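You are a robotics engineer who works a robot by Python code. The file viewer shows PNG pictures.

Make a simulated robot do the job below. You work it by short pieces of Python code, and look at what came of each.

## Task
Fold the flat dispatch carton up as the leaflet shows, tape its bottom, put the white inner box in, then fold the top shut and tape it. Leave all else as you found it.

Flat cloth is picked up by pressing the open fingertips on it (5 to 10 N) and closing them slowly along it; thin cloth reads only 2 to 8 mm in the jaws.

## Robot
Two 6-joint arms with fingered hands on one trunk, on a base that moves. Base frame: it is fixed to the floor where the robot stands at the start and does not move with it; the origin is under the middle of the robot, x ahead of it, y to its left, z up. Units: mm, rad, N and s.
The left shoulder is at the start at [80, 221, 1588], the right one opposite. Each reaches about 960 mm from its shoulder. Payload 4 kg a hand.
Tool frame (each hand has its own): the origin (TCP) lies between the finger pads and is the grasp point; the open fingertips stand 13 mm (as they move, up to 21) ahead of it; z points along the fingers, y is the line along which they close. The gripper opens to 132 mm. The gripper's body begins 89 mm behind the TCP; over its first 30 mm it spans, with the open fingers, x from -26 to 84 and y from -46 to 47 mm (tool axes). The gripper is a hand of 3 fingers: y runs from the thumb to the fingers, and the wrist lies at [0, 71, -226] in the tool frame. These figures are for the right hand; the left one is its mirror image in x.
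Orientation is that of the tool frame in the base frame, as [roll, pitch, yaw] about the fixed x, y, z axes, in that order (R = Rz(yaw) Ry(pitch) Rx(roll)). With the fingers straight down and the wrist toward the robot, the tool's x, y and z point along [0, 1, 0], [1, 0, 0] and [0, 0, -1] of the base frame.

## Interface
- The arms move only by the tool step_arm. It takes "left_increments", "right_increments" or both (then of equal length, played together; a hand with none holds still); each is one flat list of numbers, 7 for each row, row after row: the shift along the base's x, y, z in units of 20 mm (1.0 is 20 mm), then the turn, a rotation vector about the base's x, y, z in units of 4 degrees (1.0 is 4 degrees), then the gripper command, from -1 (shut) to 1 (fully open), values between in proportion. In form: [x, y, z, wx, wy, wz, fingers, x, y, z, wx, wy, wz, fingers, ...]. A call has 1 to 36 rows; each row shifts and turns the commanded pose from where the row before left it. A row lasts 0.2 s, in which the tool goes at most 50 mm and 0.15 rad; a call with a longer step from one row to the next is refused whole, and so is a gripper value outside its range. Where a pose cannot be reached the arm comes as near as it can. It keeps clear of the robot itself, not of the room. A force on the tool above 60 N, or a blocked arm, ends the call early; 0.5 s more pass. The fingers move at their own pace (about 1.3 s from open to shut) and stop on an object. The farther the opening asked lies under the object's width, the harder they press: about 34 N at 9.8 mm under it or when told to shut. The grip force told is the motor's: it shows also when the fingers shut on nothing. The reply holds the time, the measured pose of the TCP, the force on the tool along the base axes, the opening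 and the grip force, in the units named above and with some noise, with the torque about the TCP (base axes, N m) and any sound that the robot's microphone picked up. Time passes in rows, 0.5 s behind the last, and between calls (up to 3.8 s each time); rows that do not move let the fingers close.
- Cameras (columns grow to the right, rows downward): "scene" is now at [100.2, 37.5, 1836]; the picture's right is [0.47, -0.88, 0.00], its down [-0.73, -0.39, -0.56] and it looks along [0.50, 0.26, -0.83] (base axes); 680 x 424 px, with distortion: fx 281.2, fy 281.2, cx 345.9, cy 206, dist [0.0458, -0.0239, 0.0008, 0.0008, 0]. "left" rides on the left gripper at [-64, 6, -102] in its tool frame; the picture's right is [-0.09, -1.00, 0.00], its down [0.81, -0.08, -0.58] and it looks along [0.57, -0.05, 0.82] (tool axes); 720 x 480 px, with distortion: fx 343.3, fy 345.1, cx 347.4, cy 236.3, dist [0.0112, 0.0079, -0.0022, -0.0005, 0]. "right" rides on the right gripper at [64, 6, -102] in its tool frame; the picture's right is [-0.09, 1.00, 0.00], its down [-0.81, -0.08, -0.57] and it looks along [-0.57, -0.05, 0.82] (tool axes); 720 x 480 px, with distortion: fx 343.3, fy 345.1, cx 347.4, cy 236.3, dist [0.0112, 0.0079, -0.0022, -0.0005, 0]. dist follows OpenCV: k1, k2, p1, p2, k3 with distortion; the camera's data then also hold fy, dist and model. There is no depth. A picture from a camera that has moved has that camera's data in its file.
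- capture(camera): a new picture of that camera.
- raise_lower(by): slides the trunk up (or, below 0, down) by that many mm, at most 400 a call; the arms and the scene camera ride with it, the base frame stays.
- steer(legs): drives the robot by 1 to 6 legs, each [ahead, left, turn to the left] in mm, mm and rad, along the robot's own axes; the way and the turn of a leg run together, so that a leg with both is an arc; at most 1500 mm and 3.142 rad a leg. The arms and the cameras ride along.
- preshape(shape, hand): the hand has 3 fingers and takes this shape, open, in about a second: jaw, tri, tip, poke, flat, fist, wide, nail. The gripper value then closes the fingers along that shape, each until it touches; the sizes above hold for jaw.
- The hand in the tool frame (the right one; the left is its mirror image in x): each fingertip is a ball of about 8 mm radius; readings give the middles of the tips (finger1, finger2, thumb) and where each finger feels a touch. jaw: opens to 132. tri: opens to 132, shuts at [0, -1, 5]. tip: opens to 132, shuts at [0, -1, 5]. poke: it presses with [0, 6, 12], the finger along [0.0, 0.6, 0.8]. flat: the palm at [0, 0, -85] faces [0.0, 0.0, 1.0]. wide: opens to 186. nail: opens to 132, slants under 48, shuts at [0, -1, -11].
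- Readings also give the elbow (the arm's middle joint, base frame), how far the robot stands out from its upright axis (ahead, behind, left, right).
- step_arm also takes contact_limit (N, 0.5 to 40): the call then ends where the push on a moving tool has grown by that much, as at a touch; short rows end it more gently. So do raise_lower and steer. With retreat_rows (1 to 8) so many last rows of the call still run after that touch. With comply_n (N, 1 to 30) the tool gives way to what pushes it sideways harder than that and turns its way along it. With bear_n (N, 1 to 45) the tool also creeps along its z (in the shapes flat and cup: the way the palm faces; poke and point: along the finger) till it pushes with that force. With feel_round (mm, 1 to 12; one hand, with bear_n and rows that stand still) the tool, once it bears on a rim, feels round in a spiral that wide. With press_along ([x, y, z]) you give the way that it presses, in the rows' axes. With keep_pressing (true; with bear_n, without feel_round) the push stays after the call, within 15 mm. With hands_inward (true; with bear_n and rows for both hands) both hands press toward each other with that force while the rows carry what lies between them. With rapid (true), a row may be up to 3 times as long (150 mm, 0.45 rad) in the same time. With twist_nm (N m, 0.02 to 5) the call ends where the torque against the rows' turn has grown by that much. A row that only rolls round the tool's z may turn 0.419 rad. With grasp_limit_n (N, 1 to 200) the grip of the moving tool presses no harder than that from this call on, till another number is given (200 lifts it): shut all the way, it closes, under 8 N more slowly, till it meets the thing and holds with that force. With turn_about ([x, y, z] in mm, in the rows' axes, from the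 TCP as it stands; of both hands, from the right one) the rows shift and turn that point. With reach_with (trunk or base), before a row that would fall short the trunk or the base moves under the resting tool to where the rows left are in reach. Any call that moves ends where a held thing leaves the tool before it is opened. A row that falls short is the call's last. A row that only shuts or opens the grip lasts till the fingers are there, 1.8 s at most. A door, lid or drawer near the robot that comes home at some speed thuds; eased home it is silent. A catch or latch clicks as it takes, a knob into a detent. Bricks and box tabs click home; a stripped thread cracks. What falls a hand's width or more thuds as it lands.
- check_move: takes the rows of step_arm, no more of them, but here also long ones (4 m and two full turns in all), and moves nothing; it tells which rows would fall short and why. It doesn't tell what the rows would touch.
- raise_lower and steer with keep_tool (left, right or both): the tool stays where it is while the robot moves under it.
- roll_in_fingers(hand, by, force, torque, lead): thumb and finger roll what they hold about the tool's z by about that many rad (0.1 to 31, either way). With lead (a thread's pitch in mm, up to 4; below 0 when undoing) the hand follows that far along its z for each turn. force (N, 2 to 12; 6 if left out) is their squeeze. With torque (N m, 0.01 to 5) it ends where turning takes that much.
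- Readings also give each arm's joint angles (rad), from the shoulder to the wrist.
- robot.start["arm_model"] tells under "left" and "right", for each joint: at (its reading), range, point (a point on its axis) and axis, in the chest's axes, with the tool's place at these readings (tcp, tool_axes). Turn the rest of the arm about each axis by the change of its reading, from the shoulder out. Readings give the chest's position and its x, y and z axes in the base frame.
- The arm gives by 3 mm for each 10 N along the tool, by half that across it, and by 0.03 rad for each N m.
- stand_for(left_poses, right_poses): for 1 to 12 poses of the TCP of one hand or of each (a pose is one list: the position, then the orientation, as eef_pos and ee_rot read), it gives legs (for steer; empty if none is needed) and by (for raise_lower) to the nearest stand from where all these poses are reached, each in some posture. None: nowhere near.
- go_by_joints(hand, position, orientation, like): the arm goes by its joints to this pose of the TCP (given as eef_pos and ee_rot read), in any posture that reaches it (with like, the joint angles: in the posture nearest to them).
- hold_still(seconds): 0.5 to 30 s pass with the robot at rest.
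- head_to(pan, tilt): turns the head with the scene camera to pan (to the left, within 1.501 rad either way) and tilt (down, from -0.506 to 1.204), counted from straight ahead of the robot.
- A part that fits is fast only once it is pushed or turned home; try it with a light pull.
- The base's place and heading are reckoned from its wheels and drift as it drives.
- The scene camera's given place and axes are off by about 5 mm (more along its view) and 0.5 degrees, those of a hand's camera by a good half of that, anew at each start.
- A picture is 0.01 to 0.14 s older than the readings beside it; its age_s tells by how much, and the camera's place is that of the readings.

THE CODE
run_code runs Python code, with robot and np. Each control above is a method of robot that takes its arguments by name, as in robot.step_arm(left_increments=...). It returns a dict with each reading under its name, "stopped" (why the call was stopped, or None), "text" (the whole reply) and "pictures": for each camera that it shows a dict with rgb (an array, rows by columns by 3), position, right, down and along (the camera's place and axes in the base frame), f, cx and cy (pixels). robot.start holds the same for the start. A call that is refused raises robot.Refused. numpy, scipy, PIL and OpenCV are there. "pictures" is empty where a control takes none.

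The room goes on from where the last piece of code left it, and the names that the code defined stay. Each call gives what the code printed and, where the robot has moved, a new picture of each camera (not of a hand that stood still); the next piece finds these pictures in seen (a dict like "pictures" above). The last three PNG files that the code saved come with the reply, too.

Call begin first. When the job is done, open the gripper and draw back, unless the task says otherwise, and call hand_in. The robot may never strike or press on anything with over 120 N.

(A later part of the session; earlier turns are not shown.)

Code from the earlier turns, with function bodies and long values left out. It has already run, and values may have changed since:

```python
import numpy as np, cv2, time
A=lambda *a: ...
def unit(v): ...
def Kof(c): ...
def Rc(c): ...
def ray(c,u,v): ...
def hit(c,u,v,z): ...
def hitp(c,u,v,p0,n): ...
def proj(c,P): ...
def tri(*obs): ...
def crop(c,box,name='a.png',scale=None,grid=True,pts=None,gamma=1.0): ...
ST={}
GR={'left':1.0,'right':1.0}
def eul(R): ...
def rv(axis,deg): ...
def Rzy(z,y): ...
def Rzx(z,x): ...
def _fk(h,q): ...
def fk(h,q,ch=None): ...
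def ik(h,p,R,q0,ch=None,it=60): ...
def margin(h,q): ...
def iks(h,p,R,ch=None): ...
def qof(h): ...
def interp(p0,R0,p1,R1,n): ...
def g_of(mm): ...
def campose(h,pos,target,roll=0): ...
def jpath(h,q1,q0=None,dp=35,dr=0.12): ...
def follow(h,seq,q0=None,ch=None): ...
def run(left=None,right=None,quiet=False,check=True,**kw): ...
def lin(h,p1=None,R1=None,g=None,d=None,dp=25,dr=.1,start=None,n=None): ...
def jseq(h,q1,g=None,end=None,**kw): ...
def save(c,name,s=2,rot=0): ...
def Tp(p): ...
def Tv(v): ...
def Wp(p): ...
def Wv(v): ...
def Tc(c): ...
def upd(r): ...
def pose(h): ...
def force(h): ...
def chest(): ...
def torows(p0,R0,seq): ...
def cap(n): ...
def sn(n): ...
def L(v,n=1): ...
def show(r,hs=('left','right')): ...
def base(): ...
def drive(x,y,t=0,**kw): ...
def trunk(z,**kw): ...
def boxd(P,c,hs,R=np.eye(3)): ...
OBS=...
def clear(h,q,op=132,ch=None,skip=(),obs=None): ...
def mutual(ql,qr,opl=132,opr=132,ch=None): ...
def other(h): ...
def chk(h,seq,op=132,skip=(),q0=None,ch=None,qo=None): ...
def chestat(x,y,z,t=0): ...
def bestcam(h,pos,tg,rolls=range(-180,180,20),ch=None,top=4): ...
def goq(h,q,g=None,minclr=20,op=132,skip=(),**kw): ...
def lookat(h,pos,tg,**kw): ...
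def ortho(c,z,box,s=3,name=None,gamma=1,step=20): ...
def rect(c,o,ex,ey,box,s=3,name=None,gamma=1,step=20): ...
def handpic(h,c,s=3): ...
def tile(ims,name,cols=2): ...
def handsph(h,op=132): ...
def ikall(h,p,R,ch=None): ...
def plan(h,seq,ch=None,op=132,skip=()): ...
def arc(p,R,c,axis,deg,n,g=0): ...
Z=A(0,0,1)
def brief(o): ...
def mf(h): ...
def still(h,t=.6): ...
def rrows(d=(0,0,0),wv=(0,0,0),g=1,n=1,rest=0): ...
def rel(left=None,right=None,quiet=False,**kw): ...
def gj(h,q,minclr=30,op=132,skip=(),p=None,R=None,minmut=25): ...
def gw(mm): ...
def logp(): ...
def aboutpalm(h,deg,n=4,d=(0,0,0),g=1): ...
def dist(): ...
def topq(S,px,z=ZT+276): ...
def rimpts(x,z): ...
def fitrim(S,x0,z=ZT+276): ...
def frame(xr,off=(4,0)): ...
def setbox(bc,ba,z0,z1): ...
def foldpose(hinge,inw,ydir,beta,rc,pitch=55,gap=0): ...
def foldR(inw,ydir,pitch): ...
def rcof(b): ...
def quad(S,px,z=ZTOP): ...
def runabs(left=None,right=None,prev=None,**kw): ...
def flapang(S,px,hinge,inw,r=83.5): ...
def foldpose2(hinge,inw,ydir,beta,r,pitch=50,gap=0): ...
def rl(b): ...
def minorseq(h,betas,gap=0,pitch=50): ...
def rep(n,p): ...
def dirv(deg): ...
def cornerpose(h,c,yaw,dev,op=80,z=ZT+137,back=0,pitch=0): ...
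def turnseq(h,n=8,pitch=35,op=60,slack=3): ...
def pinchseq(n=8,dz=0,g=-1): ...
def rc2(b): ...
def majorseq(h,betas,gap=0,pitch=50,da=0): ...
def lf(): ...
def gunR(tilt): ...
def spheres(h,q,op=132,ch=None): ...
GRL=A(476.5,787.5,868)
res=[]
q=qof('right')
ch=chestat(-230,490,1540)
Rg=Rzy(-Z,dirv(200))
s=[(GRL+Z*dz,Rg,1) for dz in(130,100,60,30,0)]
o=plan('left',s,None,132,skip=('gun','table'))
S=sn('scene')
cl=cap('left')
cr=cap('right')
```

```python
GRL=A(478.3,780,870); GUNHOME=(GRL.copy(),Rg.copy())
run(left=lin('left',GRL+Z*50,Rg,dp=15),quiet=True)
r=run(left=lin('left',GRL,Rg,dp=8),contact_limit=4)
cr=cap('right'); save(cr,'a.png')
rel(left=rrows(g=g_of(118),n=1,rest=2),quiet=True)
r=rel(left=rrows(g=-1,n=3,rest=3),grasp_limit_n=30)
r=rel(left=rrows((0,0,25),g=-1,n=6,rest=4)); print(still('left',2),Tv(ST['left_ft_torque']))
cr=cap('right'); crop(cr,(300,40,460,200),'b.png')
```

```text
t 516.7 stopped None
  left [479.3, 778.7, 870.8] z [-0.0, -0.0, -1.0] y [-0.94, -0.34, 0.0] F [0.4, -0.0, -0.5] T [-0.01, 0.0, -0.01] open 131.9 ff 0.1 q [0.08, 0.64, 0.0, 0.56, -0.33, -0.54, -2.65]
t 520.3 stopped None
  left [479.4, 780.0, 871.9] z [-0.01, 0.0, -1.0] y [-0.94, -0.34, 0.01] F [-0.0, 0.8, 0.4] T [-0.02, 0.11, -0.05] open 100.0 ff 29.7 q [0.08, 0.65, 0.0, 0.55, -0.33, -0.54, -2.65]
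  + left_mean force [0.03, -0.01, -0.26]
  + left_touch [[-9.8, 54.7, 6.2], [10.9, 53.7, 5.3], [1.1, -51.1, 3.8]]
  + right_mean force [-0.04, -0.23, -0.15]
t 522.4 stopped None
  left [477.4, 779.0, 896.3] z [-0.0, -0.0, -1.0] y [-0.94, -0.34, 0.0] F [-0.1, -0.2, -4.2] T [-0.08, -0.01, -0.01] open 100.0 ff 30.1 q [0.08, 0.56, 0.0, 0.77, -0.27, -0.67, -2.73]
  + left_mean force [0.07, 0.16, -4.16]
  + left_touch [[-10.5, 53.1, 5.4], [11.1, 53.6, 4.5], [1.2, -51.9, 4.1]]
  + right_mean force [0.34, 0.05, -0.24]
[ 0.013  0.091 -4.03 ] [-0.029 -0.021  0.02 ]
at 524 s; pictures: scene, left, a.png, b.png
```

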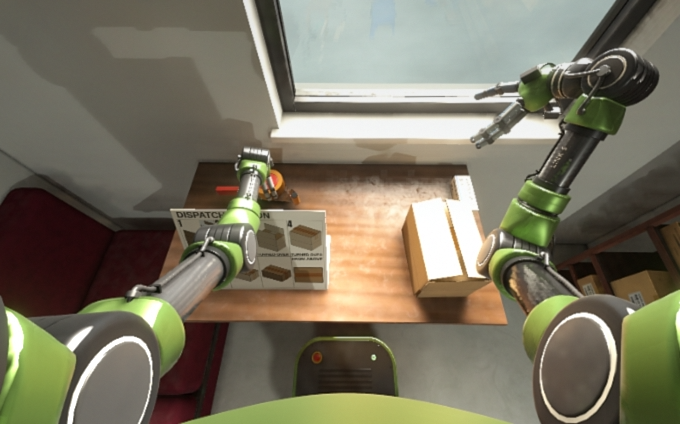

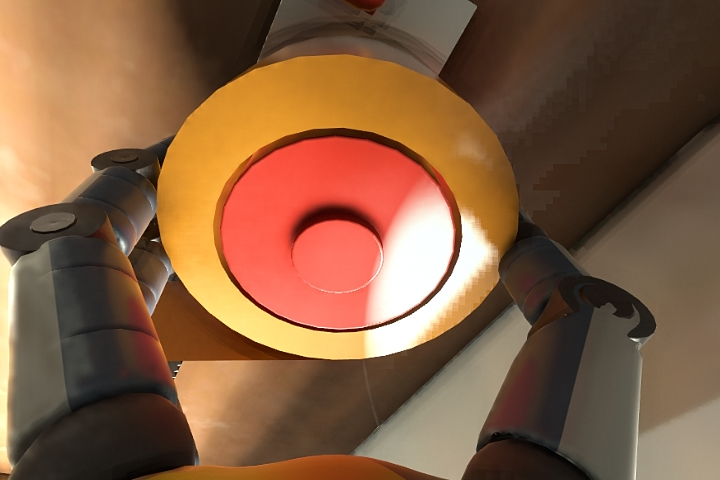

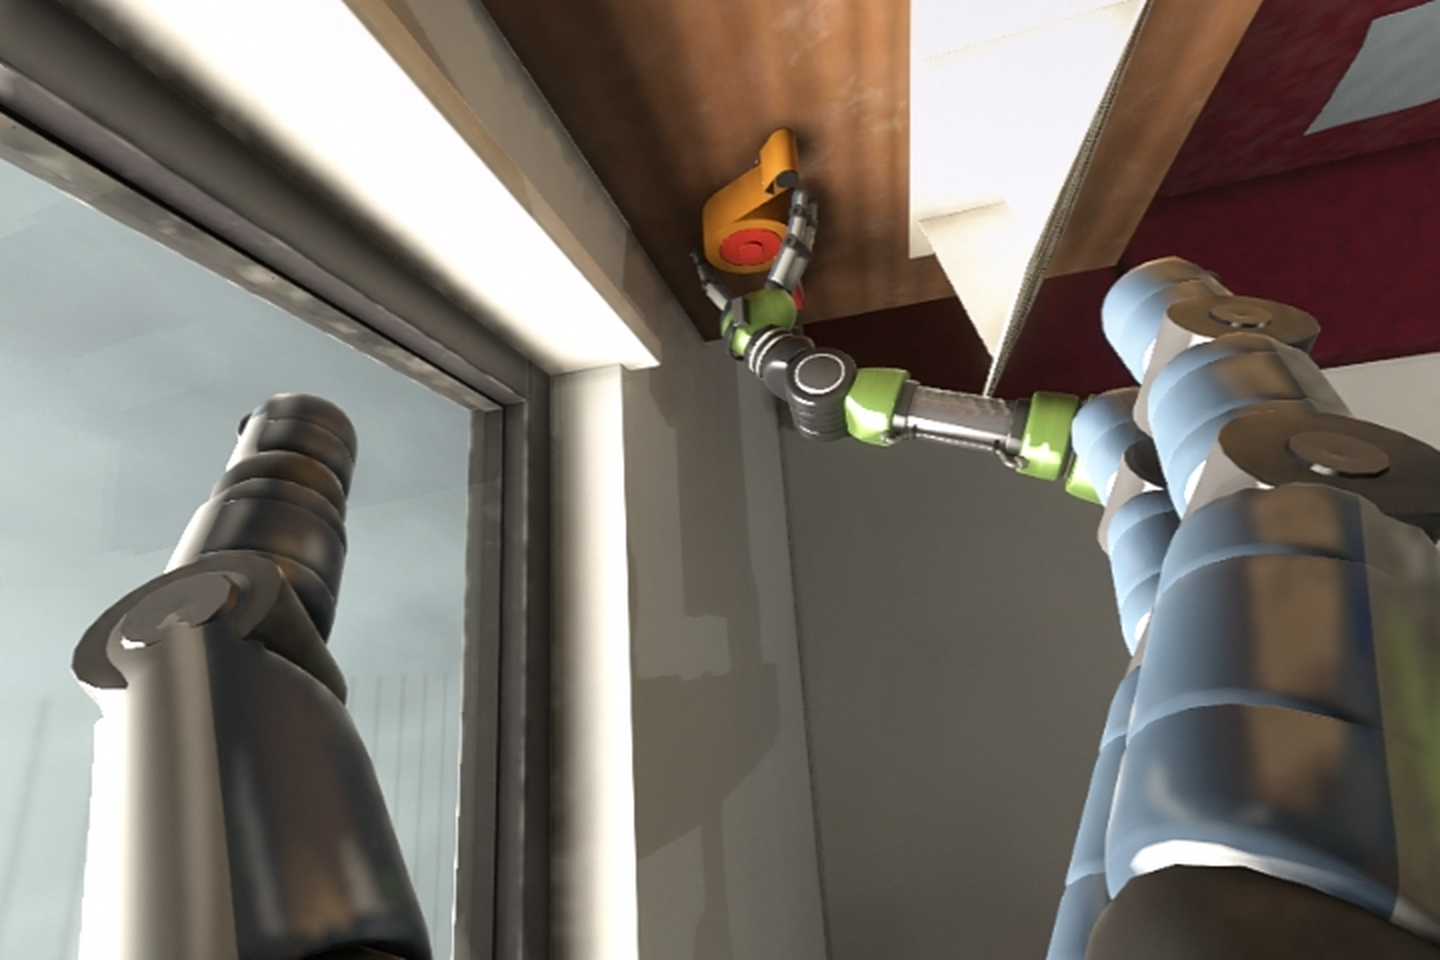

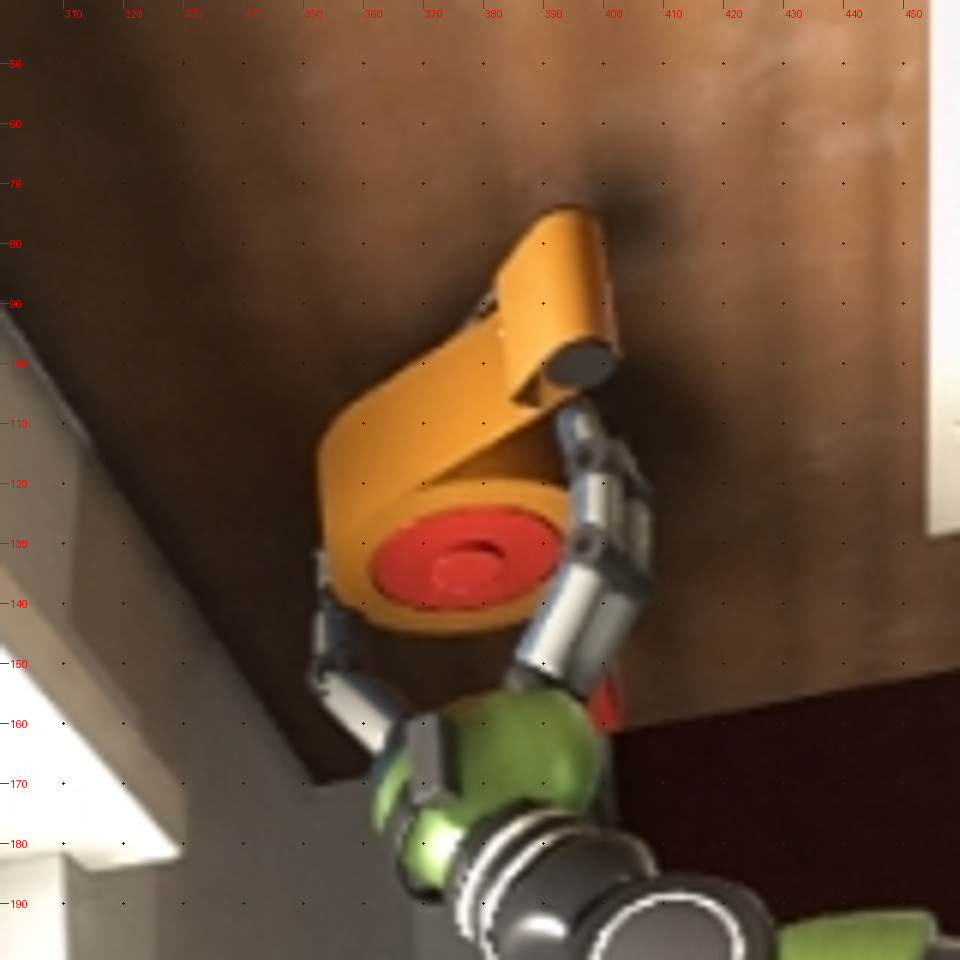

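```python
run(left=lin('left',d=(-15,0,45),g=-1,dp=10),quiet=True)
b0,t0=base()
for y in (400,300,200,120): ch=chestat(b0[0]-8,y,chest()[0][2]); print(clear('left',qof('left'),100,ch,skip=('gun',)),clear('right',qof('right'),132,ch))
drive(b0[0]-8,125,0); show(ST,('left',)) if False else print(pose('left')[0],force('left'))
```

```text
(43, 'sill', 10) (120, 'carton', 27)
(43, 'sill', 10) (155, 'carton', 27)
(43, 'sill', 10) (181, 'wall', 8)
(43, 'sill', 10) (181, 'wall', 8)
base (array([-235.666,  133.899]), 0.0040000000000000036) None
[454.23  427.198 939.6  ] [ 0.292  0.211 -3.6  ]
at 529 s; pictures: scene, right, left
```

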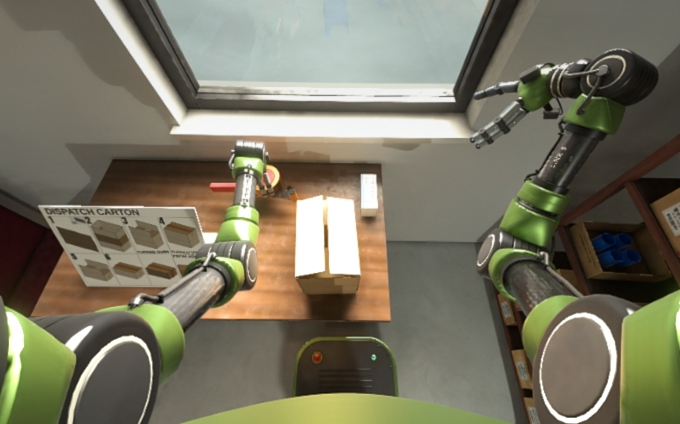

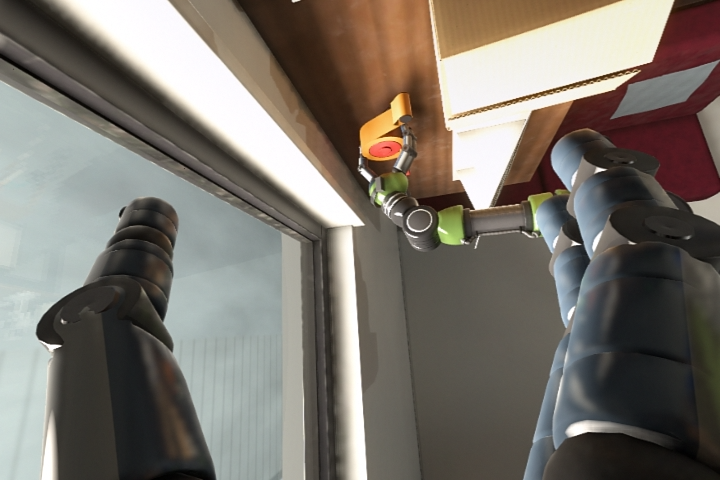

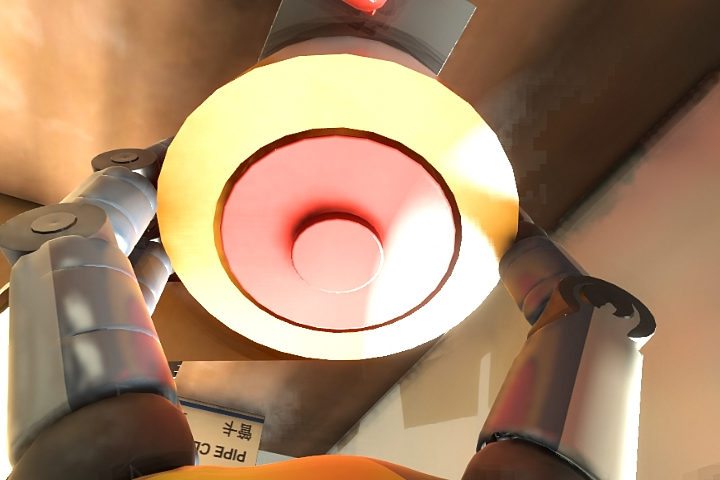

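```python
p,R=pose('left')
run(left=lin('left',(p[0],p[1],880),Rg,g=-1,dp=10),quiet=True)
for i in range(16):
    r=rel(left=rrows((0,0,-1.5),g=-1,n=1,rest=2),quiet=True); f=mf('left')
    if f[2]>-1: break
print(pose('left')[0],f)
GSTAGE=pose('left')[0]
rel(left=rrows(g=1,n=3,rest=2),quiet=True)
s=lin('left',d=(-10,0,130),dp=15); print(chk('left',s,132,skip=('gun','table'))); run(left=s); still('left')
G3=cap('left'); s=lin('left',d=(-30,70,30),dp=15); print(chk('left',s,132,skip=('gun','table'))); run(left=s,quiet=True); still('left'); G4=cap('left')
save(G4,'a.png')
```

```text
[453.464 423.427 871.6  ] [ 1.177 -0.45  -0.2  ]
{'err': np.float64(0.0), 'mar': 0.15, 'clr': (41, 'sill', 9), 'mut': (368, 28, 28), 'q': [0.09, 0.44, 0.0, 1.28, -0.19, -1.06, -2.85]}
t 542.5 stopped None
  left [444.3, 423.5, 997.2] z [0.0, 0.0, -1.0] y [-0.94, -0.34, -0.0] F [0.6, -0.0, 0.0] T [-0.03, 0.04, -0.04] open 131.7 ff 0.0 q [0.08, 0.42, 0.0, 1.3, -0.2, -1.05, -2.84]
{'err': np.float64(0.8), 'mar': 0.0, 'clr': (47, 'sill', 8), 'mut': (369, 28, 28), 'q': [0.23, 0.39, 0.0, 1.43, -0.09, -1.13, -3.0]}
at 545 s; pictures: scene, right, left, a.png
```

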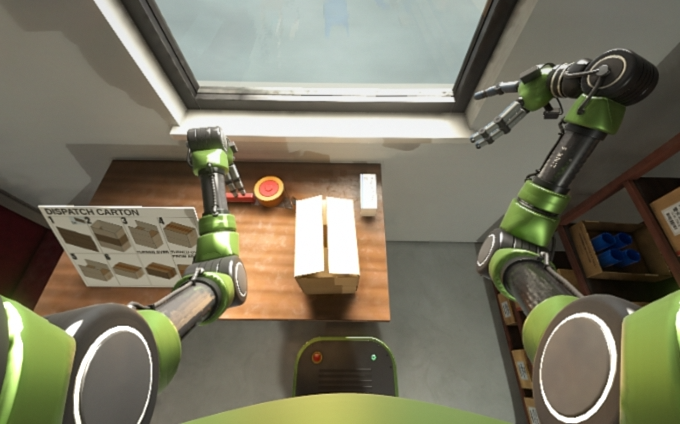

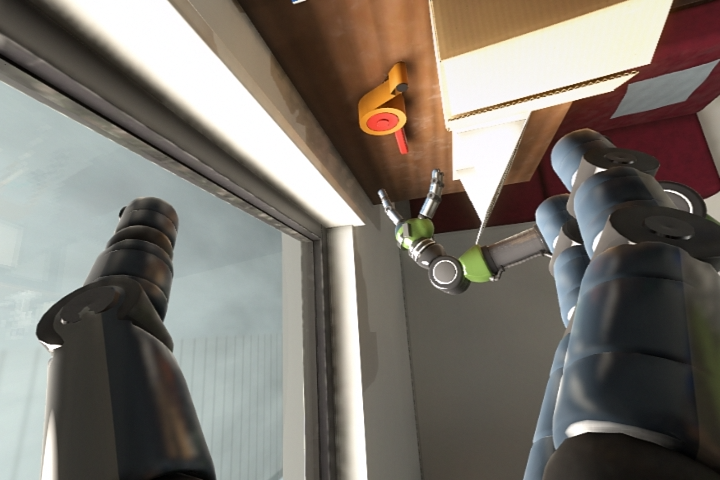

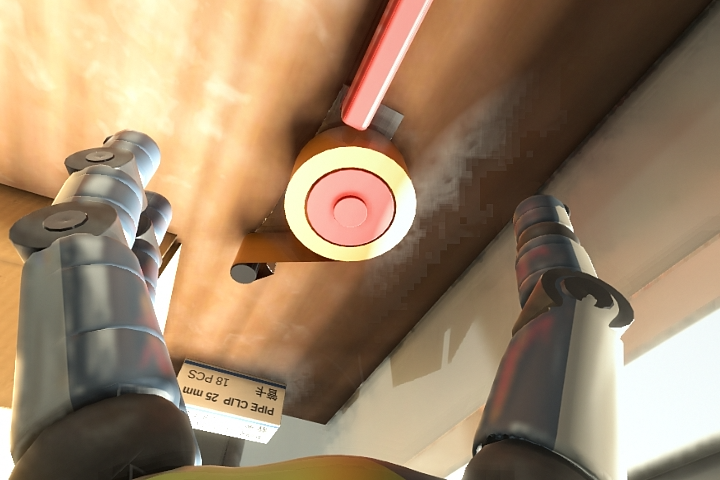

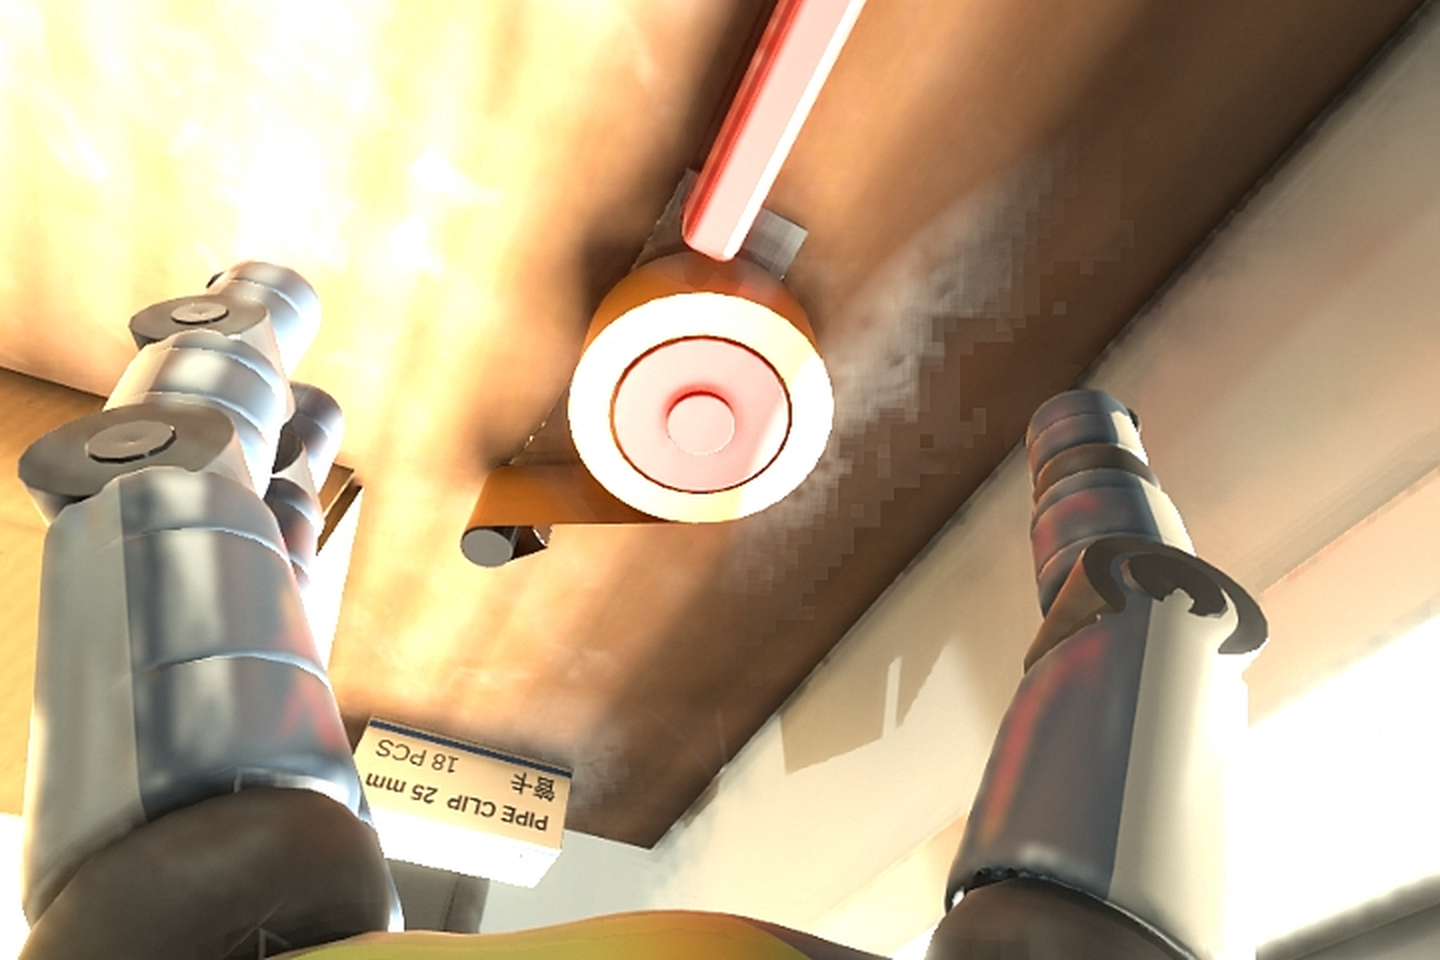

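```python
print('hub',tri((G3,*proj(G3,hit(G3,0,0,0))),(G4,351,212)) if False else hit(G4,351,212,893),'roller',hit(G4,244,273,890))
ortho(G4,885,(360,540,280,640),4,'a.png',1.5)
goq('left',[0.5,0.7,0,1.7,0.2,-1.5,-2.7],skip=('gun',),minclr=30,quiet=True)
OBS['gun']=((445,460,860),(65,150,32),np.eye(3))
GT=[A(35.5,178,-2),A([[0,-1,0],[-1,0,0],[0,0,-1.]]).T]   # tool origin and axes in the gun frame
def gunframe(tilt,yaw=0):
    f=dirv(yaw); G=np.array([f,Z,np.cross(f,Z)]).T
    return rv(np.cross(Z,f),tilt)@G
def tool(roller,tilt,yaw=0,g=-1):
    G=gunframe(tilt,yaw); return A(roller)+G@GT[0],G@GT[1],g
print(tool((300,190,1040),0),gunframe(20)[:,1])
for zt,czs in((1027,(1350,1450)),(943,(1280,1380))):
  stroke=[tool((355,190,zt-50),0)]+[tool((x,190,zt+12),0) for x in(339,280,200,120,67,20)]+[tool((40,190,zt-50),0)]+[tool((67,190,zt-50),t) for t in(-10,-20,-30,-45)]
  for cz in czs:
   for bx,by in((-370,190),(-340,280)):
    print(zt,cz,bx,by,[(d['mar'],d['sing'],d['q0'],d['q1']) for d in plan('right',stroke,chestat(bx,by,cz),20,skip=('carton','gun'))])
```

```text
hub [450.456 425.312 893.   ] roller [390.331 322.425 890.   ]
{'err': np.float64(0.0), 'mar': 0.03, 'clr': (63, 'sill', 8), 'mut': (378, 28, 28), 'q': [0.5, 0.7, 0.0, 1.7, 0.2, -1.5, -2.7]}
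(array([ 335.5,  192. , 1218. ]), array([[ 0., -1.,  0.],
       [ 0.,  0.,  1.],
       [-1.,  0.,  0.]]), -1) [0.342 0.    0.94 ]
1027 1350 -370 190 [(0.08, 0.88, [0.0, 0.71, 0.0, 1.17, -1.81, 0.91, 0.39], [0.01, -0.45, 0.0, 2.37, -1.23, 0.96, -0.54])]
1027 1350 -340 280 [(0.05, 1.07, [0.16, 0.64, 0.0, 1.29, -1.78, 1.07, 0.41], [0.48, -0.47, 0.0, 2.38, -1.14, 1.37, -0.37])]
1027 1450 -370 190 [(0.26, 0.88, [0.0, 0.69, 0.0, 0.91, -1.59, 0.88, 0.03], [0.01, -0.47, 0.0, 2.09, -1.06, 1.09, -0.86])]
1027 1450 -340 280 [(0.22, 1.03, [0.16, 0.6, 0.0, 1.06, -1.62, 1.03, 0.1], [0.48, -0.49, 0.0, 2.1, -1.1, 1.51, -0.64])]
943 1280 -370 190 [(0.1, 0.88, [0.0, 0.7, 0.0, 1.14, -1.79, 0.91, 0.34], [0.01, -0.46, 0.0, 2.33, -1.2, 0.97, -0.59])]
943 1280 -340 280 [(0.07, 1.06, [0.16, 0.63, 0.0, 1.27, -1.76, 1.06, 0.37], [0.48, -0.48, 0.0, 2.35, -1.13, 1.39, -0.41])]
943 1380 -370 190 [(0.29, 0.88, [0.0, 0.69, 0.0, 0.86, -1.55, 0.88, -0.03], [0.01, -0.47, 0.0, 2.05, -1.04, 1.1, -0.9])]
943 1380 -340 280 [(0.25, 1.03, [0.16, 0.6, 0.0, 1.01, -1.6, 1.03, 0.05], [0.48, -0.49, 0.0, 2.06, -1.1, 1.52, -0.68])]
at 548 s; pictures: scene, left, a.png
```

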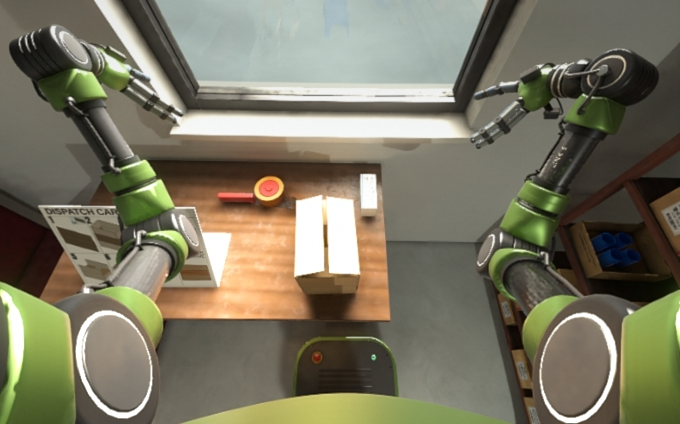

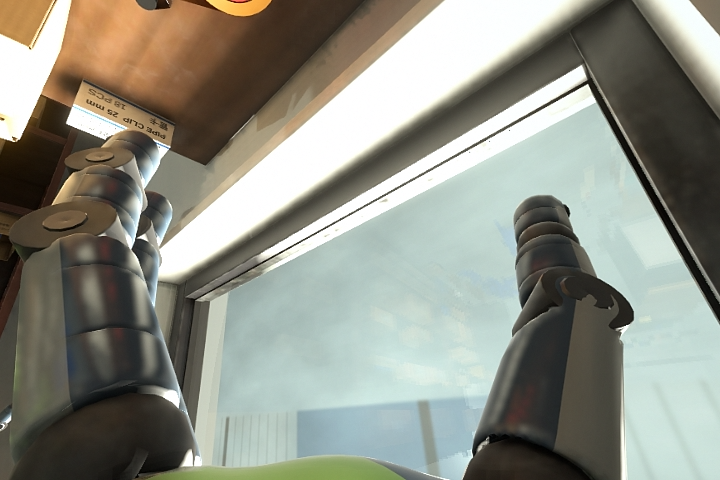

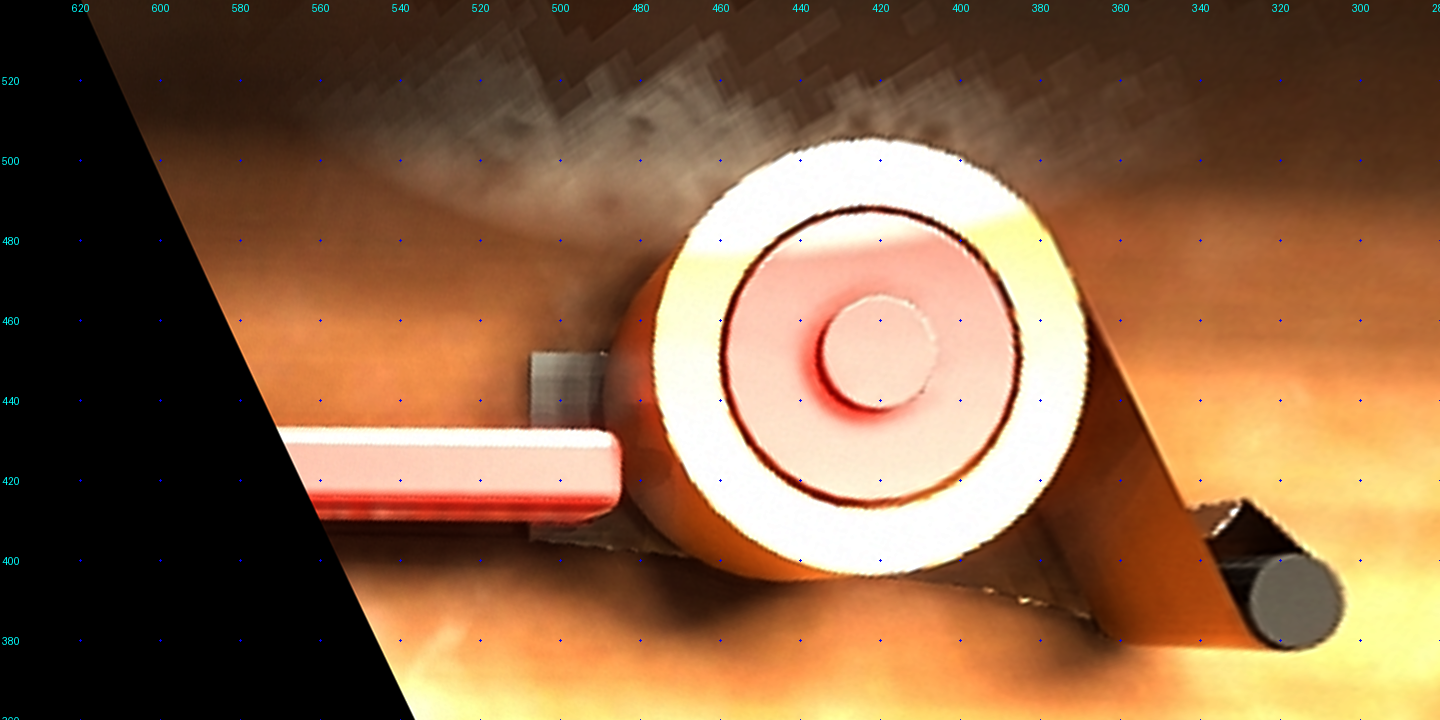

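```python
import inspect
print(OBS)
print(base(), chest())
print(qof('left'),qof('right'))
c=cap('scene'); save(c['rgb'],'s.png') if False else None
```

```text
{'table': ((312, 556, 818.0), (306, 564, 20), array([[1., 0., 0.],
       [0., 1., 0.],
       [0., 0., 1.]])), 'wall': ((735, 400, 1200), (100, 2000, 1200), array([[1., 0., 0.],
       [0., 1., 0.],
       [0., 0., 1.]])), 'sill': ((620, 190, 1015), (55, 530, 30), array([[1., 0., 0.],
       [0., 1., 0.],
       [0., 0., 1.]])), 'leaflet': ((180, 768, 965), (8, 215, 155), array([[ 0.87 ,  0.   ,  0.492],
       [ 0.   ,  1.   ,  0.   ],
       [-0.492,  0.   ,  0.87 ]])), 'lfoot': ((200, 768, 835), (100, 215, 6), array([[1., 0., 0.],
       [0., 1., 0.],
       [0., 0., 1.]])), 'white': ((450, 50, 872), (85, 32, 36), array([[1., 0., 0.],
       [0., 1., 0.],
       [0., 0., 1.]])), 'gun': ((445, 460, 860), (65, 150, 32), array([[1., 0., 0.],
       [0., 1., 0.],
       [0., 0., 1.]])), 'shelf': ((0, -1000, 1000), (2000, 230, 1000), array([[1., 0., 0.],
       [0., 1., 0.],
       [0., 0., 1.]])), 'carton': (array([203., 191., 949.]), (124.5, 86.5, 111.0), array([[ 0.998, -0.061,  0.   ],
       [ 0.061,  0.998,  0.   ],
       [ 0.   ,  0.   ,  1.   ]]))}
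(array([-235.736,  133.712]), 0.0040000000000000036) (array([-231.181,  132.76 , 1537.8  ]), array([[ 1.   , -0.   ,  0.003],
       [ 0.   ,  1.   ,  0.   ],
       [-0.003, -0.   ,  1.   ]]))
[ 0.501  0.689  0.     1.728  0.204 -1.51  -2.698] [ 0.464  0.565  0.     1.913 -2.456  1.714  0.414]
(c, name, s=2, rot=0)
at 548 s; pictures: none, as the robot has not moved
```

```python
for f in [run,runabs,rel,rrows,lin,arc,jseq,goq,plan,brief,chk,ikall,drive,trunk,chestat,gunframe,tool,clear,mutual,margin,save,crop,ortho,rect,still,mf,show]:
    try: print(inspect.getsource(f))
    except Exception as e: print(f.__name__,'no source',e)
print(GT)
save(cap('scene'),'s.png')
```

```text
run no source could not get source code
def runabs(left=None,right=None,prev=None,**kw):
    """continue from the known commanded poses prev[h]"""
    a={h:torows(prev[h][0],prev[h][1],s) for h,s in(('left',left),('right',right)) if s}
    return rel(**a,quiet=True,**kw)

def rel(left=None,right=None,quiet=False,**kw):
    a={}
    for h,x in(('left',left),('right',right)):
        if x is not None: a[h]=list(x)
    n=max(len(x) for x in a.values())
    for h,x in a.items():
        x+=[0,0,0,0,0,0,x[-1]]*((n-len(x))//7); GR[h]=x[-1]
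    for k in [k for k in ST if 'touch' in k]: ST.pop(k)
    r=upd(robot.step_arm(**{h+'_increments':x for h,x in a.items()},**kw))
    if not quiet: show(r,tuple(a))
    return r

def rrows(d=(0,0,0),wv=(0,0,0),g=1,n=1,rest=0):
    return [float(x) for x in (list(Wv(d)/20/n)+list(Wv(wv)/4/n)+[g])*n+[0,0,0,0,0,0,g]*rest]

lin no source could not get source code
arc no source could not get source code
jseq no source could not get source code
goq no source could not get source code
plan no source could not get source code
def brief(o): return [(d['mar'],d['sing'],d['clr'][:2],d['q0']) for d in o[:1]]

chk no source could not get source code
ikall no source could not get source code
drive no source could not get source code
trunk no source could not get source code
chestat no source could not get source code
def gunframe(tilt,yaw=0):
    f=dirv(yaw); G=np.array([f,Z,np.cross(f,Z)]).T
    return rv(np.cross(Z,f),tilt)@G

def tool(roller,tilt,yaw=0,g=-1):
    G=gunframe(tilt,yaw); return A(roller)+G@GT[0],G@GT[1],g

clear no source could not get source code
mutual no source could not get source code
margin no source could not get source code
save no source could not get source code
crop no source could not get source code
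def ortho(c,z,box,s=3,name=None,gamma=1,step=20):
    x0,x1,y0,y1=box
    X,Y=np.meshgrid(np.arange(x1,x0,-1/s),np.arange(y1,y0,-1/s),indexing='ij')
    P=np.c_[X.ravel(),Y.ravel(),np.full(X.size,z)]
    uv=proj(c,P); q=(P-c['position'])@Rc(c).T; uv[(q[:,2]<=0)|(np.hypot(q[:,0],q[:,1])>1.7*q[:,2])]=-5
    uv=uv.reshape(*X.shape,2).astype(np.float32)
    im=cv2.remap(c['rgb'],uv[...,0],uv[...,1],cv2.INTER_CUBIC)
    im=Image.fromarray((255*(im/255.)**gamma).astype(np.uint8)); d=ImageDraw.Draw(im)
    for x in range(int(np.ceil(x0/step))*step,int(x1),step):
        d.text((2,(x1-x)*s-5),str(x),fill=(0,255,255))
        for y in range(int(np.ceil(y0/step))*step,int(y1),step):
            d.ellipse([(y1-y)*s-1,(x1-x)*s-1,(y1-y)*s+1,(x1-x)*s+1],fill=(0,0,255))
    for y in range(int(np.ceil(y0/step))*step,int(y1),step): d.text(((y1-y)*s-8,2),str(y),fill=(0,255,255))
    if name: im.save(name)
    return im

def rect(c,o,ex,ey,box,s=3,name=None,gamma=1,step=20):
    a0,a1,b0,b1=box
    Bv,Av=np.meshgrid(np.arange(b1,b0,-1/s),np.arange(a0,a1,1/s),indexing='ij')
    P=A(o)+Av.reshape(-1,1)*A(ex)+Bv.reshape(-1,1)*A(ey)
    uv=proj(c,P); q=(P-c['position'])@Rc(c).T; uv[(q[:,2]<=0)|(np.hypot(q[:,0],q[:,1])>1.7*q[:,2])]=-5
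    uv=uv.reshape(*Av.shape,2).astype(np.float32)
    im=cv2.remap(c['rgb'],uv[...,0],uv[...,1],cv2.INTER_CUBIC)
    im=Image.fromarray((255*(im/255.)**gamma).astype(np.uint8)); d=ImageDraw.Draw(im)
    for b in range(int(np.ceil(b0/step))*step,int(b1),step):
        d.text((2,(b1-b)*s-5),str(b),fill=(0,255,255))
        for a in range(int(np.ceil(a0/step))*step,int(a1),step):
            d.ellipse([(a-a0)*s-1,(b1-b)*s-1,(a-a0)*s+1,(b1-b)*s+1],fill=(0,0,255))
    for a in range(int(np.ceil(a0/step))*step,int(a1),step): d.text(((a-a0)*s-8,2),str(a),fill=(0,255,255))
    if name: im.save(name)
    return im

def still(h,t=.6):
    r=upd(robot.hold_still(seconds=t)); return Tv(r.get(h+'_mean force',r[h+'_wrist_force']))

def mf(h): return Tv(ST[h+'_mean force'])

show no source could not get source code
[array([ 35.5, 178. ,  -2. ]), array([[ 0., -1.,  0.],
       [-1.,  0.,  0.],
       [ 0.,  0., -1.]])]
at 548 s; pictures: s.png
```

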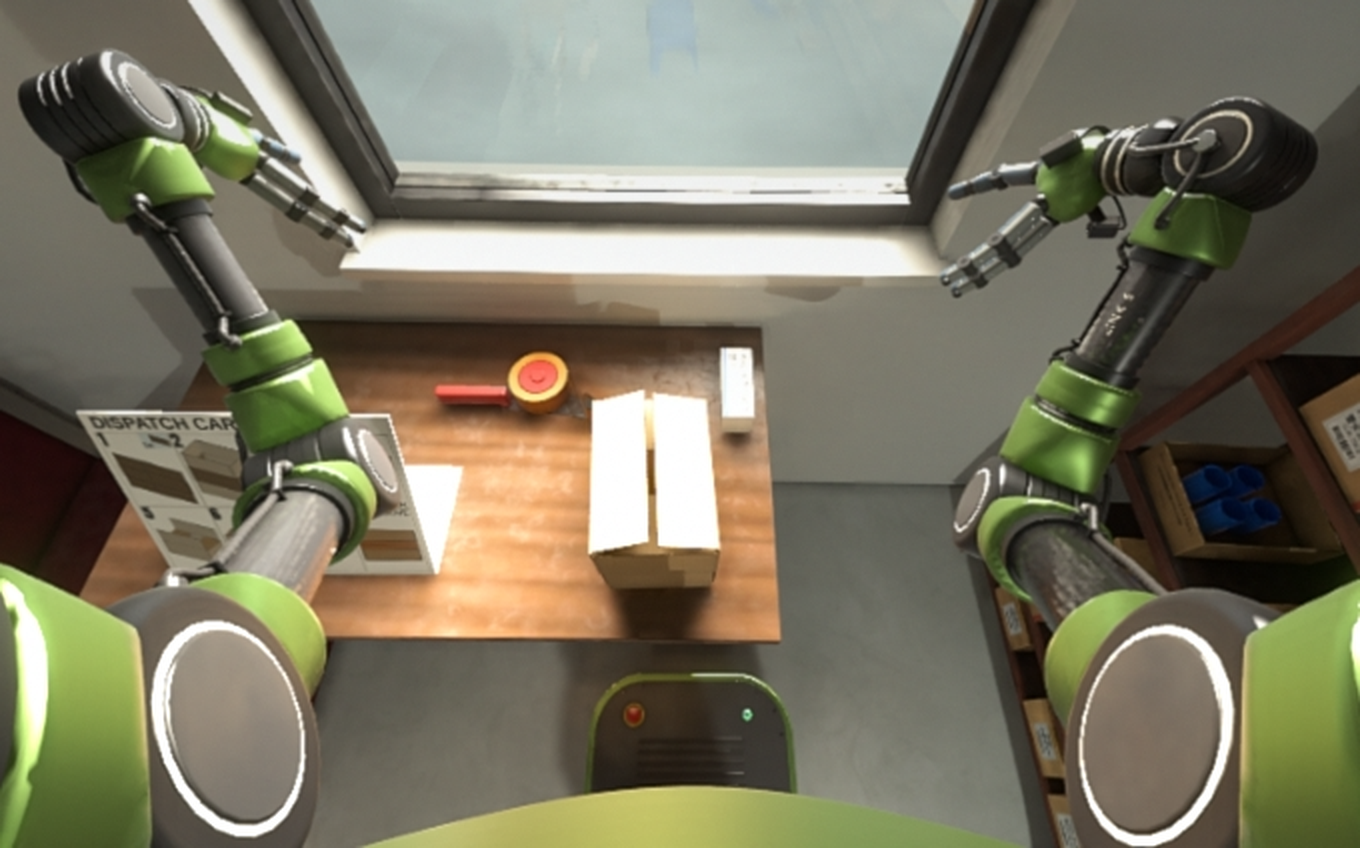

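```python
Rp=GT[1].copy()
print(Rp)
pk=A([425,500,862])
for b in [(-260,420),(-260,500),(-300,460),(-240,560)]:
    for cz in (1450,1500):
        ch=chestat(b[0],b[1],cz)
        seq=[(pk+A([0,0,z]),Rp,0) for z in (200,150,100,50,0)]
        o=plan('right',seq,ch,op=70,skip=('gun','table'))
        print(b,cz,[(d['mar'],d['sing'],d['clr'][:2],d['q0']) for d in o[:2]])
        print('   left',clear('left',qof('left'),132,ch))
```

```text
[[ 0. -1.  0.]
 [-1.  0.  0.]
 [ 0.  0. -1.]]
(-260, 420) 1450 [(0.35, 0.74, (44, 'leaflet'), [-0.51, 0.74, 0.0, 1.2, -0.33, -1.32, -2.65]), (0.05, 0.74, (44, 'leaflet'), [-0.51, 0.74, 0.0, 1.2, 2.81, 1.32, 0.49])]
   left (135, 'leaflet', 4)
(-260, 420) 1500 []
   left (151, 'wall', 8)
(-260, 500) 1450 [(0.22, 0.83, (39, 'leaflet'), [-0.39, 0.64, 0.0, 1.38, -0.25, -1.37, -2.78])]
   left (135, 'leaflet', 4)
(-260, 500) 1500 [(0.25, 0.63, (40, 'leaflet'), [-0.39, 0.6, 0.0, 1.3, -0.26, -1.25, -2.75])]
   left (151, 'wall', 8)
(-300, 460) 1450 []
   left (113, 'leaflet', 4)
(-300, 460) 1500 []
   left (158, 'leaflet', 4)
(-240, 560) 1450 [(0.12, 0.9, (34, 'leaflet'), [-0.3, 0.54, 0.0, 1.56, -0.2, -1.43, -2.88])]
   left (127, 'leaflet', 27)
(-240, 560) 1500 [(0.15, 0.73, (35, 'leaflet'), [-0.3, 0.49, 0.0, 1.49, -0.2, -1.31, -2.85])]
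   left (131, 'wall', 8)
at 548 s; pictures: none, as the robot has not moved
```

```python
for y in np.linspace(134,420,5):
    ch=chestat(-260,y,1538)
    print(round(y),clear('left',qof('left'),132,ch),clear('right',qof('right'),132,ch))
r=drive(-260,420)
print(base(),chest()[0])
ch=chestat(*base()[0],1450)
o=plan('right',[(pk+A([0,0,z]),Rp,0) for z in (200,150,100,50,0)],ch,op=70,skip=('gun','table'))
print(o[0])
```

```text
134 (151, 'wall', 8) (207, 'wall', 8)
206 (151, 'wall', 8) (207, 'wall', 8)
277 (151, 'wall', 8) (174, 'carton', 27)
348 (151, 'wall', 8) (139, 'carton', 27)
420 (151, 'wall', 8) (125, 'carton', 27)
base (array([-256.762,  421.292]), -0.01200000000000001) None
(array([-256.762,  421.292]), -0.01200000000000001) [-251.477  424.017 1536.7  ]
{'mar': 0.35, 'sing': 0.76, 'jump': 0.28, 'q0': [-0.51, 0.73, 0.0, 1.22, -0.33, -1.33, -2.65], 'q1': [-0.51, 0.76, 0.0, 0.57, -0.48, -0.76, -2.38], 'clr': (44, 'leaflet', 26)}
at 551 s; pictures: scene, right, left
```

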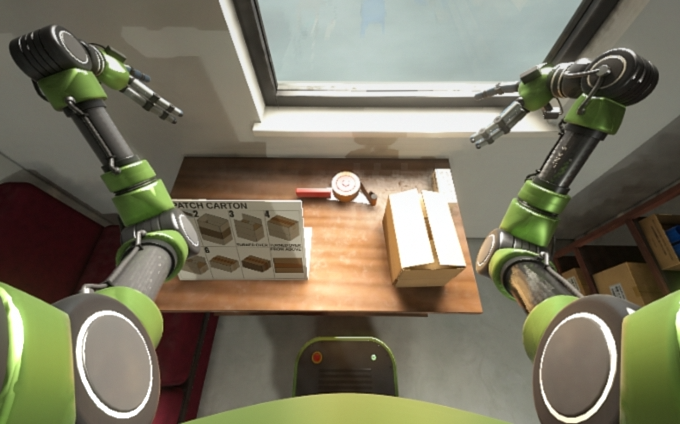

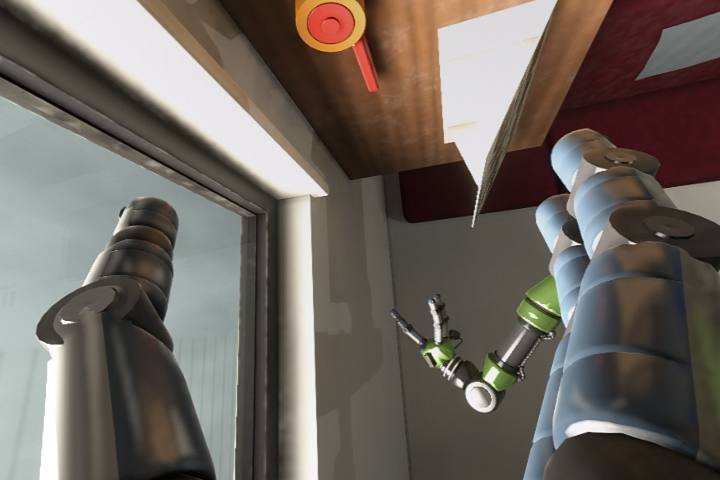

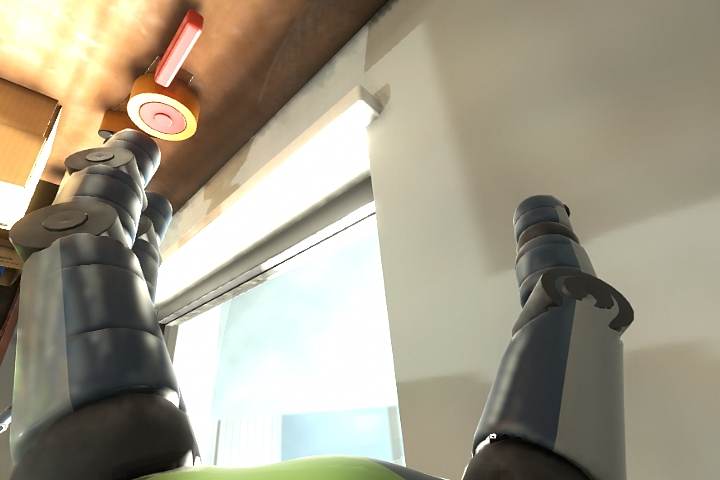

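```python
q1=A(o[0]['q0'])
q0=qof('right')
for s in np.linspace(0,1,7):
    q=q0+(q1-q0)*s; p,R=fk('right',q)[:2]
    print(np.round(p),clear('right',q,132),mutual(qof('left'),q))
```

```text
[ 348.  110. 1313.] (123, 'carton', 27) (402, 28, 28)
[ 446.  212. 1379.] (121, 'wall', 8) (392, 28, 28)
[ 517.  286. 1469.] (79, 'wall', 8) (381, 28, 28)
[ 579.  307. 1506.] (30, 'wall', 8) (369, 28, 28)
[ 623.  329. 1426.] (-25, 'wall', 8) (354, 28, 29)
[ 582.  404. 1269.] (-12, 'wall', 8) (330, 28, 29)
[ 428.  496. 1149.] (103, 'leaflet', 4) (260, 0, 19)
at 551 s; pictures: none, as the robot has not moved
```

```python
def pclear(P,rad,skip=()):
    best=(1e9,None)
    for k,(c,hf,Rb) in OBS.items():
        if k in skip: continue
        d=np.linalg.norm(np.maximum(np.abs((P-A(c))@Rb)-A(hf),0),axis=1)-rad
        if d.min()<best[0]: best=(round(float(d.min())),k)
    return best
GP=A([[0,0,-15],[0,0,15],[25,11,-15],[25,11,15],[20,40,0],[61.5,104.5,0],[35,175,0],[35,215,0],[35,250,0],[35,275,0]]); GRAD=A([18,18,14,14,34,62,24,24,24,24])
def gunpts(p,R):
    G=R@GT[1].T; return (p-G@GT[0])+GP@G.T
def pathclr(h,qs,op=132,skip=(),gun=False,ch=None,n=10):
    oth=qof('left' if h=='right' else 'right'); m=(1e9,)
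    for a,b in zip(qs[:-1],qs[1:]):
        for s in np.linspace(0,1,n):
            q=a+(b-a)*s
            c=clear(h,q,op,ch,skip)
            mu=mutual(*( (oth,q) if h=='right' else (q,oth)),ch=ch)
            m=min(m,(c[0],c[1]),(mu[0],'other'))
            p,R=fk(h,q,ch)[:2]
            cb=(ch or chest())[0]
            m=min(m,(round(p[0]-cb[0]-230),'body'))
            if gun:
                P=gunpts(p,R); m=min(m,pclear(P,GRAD,skip),(round(float((P[:,0]-GRAD).min()-cb[0]-220)),'gunbody'))
    return m
def via(h,q1,op=132,skip=(),gun=False,tries=60,want=70,seed=0):
    q0=qof(h); q1=A(q1); rg=np.random.default_rng(seed)
    best=(pathclr(h,[q0,q1],op,skip,gun),None)
    for i in range(tries):
        if best[0][0]>=want: break
        qm=(q0+q1)/2+rg.normal(size=7)*A([.25,.3,0,.4,.3,.3,.3])
        if margin(h,qm)<.15: continue
        c=pathclr(h,[q0,qm,q1],op,skip,gun)
        if c[0]>best[0][0]: best=(c,qm)
    return best
import time; t=time.time()
b=via('right',q1,want=90); print(b,time.time()-t)
for qa,qb in((q0,b[1]),(b[1],q1)):
    for s in np.linspace(0,1,4): print(np.round(fk('right',qa+(qb-qa)*s)[0]))
```

```text
((55, 'wall'), array([-0.026,  0.202,  0.   ,  1.524, -1.749, -0.527, -0.964])) 3.7005038261413574
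[ 348.  110. 1313.]
[ 464.  188. 1309.]
[ 529.  197. 1287.]
[ 502.  137. 1164.]
[ 502.  137. 1164.]
[ 530.  209. 1150.]
[ 508.  341. 1129.]
[ 428.  496. 1149.]
at 551 s; pictures: none, as the robot has not moved
```

```python
b2=via('right',q1,want=90,tries=300,seed=3); print(b2)
if b2[0][0]>b[0][0]: b=b2
goq('right',b[1],g=g_of(90)); goq('right',q1,g=g_of(70))
print(qof('right'),pose('right')[0])
trunk(1450); print(pose('right')[0],chest()[0])
```

```text
((73, 'wall'), array([-0.411,  0.228,  0.   ,  2.25 , -0.991, -0.257, -1.116]))
{'err': np.float64(0.1), 'mar': 0.32, 'clr': (98, 'carton', 27), 'mut': (308, 29, 19), 'q': [-0.41, 0.23, 0.0, 2.25, -0.99, -0.26, -1.12]}
t 557.3 stopped None
  right [324.3, 453.0, 1553.1] z [0.63, 0.68, 0.37] y [-0.39, 0.69, -0.61] F [0.5, -0.7, 0.2] T [0.02, 0.05, 0.01] open 90.8 ff 0.1 q [-0.41, 0.22, 0.0, 2.26, -0.98, -0.26, -1.13]
{'err': np.float64(0.0), 'mar': 0.35, 'clr': (73, 'wall', 8), 'mut': (259, 0, 19), 'q': [-0.51, 0.73, 0.0, 1.22, -0.33, -1.33, -2.65]}
t 562.3 stopped None
  right [426.1, 498.2, 1149.7] z [0.0, 0.01, -1.0] y [-1.0, 0.01, -0.0] F [0.9, 0.2, -0.6] T [0.01, 0.01, 0.01] open 70.0 ff 0.0 q [-0.51, 0.71, 0.0, 1.26, -0.32, -1.34, -2.65]
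[-0.508  0.714  0.     1.257 -0.323 -1.344 -2.653] [ 426.073  498.215 1149.7  ]
chest [-253.141  425.278 1449.1  ] None
[ 426.694  497.877 1062.6  ] [-253.141  425.278 1449.1  ]
at 564 s; pictures: scene, right, left
```

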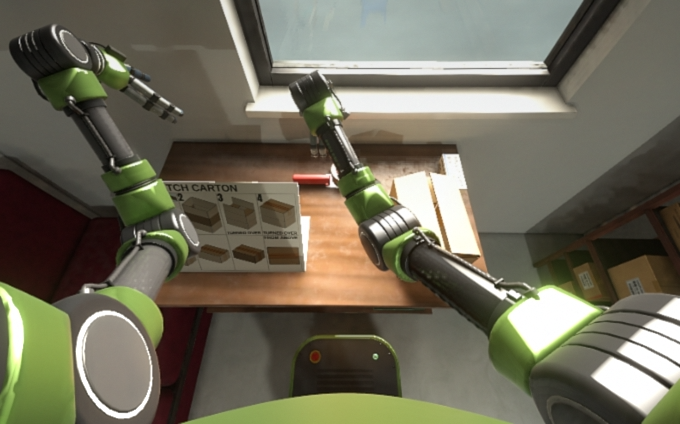

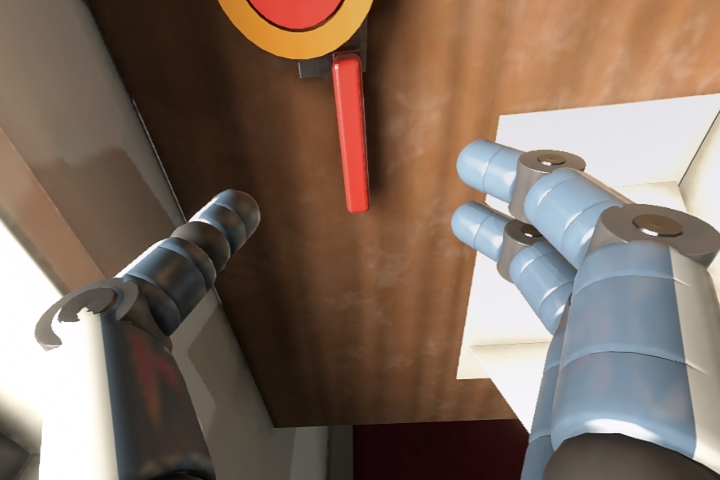

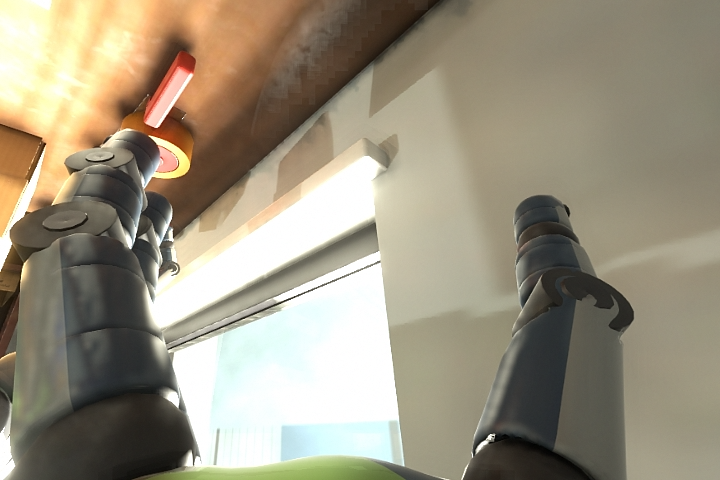

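```python
cA=cap('right')
run(right=lin('right',A([425,470,960]),Rp,g_of(70)),quiet=False)
cB=cap('right')
ortho(cA,885,(370,520,400,640),4,'a.png',gamma=.8)
ortho(cB,885,(370,520,400,640),4,'b.png',gamma=.8)
```

```text
t 565.6 stopped None
  right [422.6, 469.6, 959.4] z [-0.0, 0.0, -1.0] y [-1.0, -0.01, 0.0] F [0.0, 0.3, 0.4] T [-0.01, -0.01, 0.03] open 70.0 ff 0.0 q [-0.47, 0.61, 0.0, 1.14, -0.32, -1.12, -2.64]
at 566 s; pictures: scene, right, a.png, b.png
```

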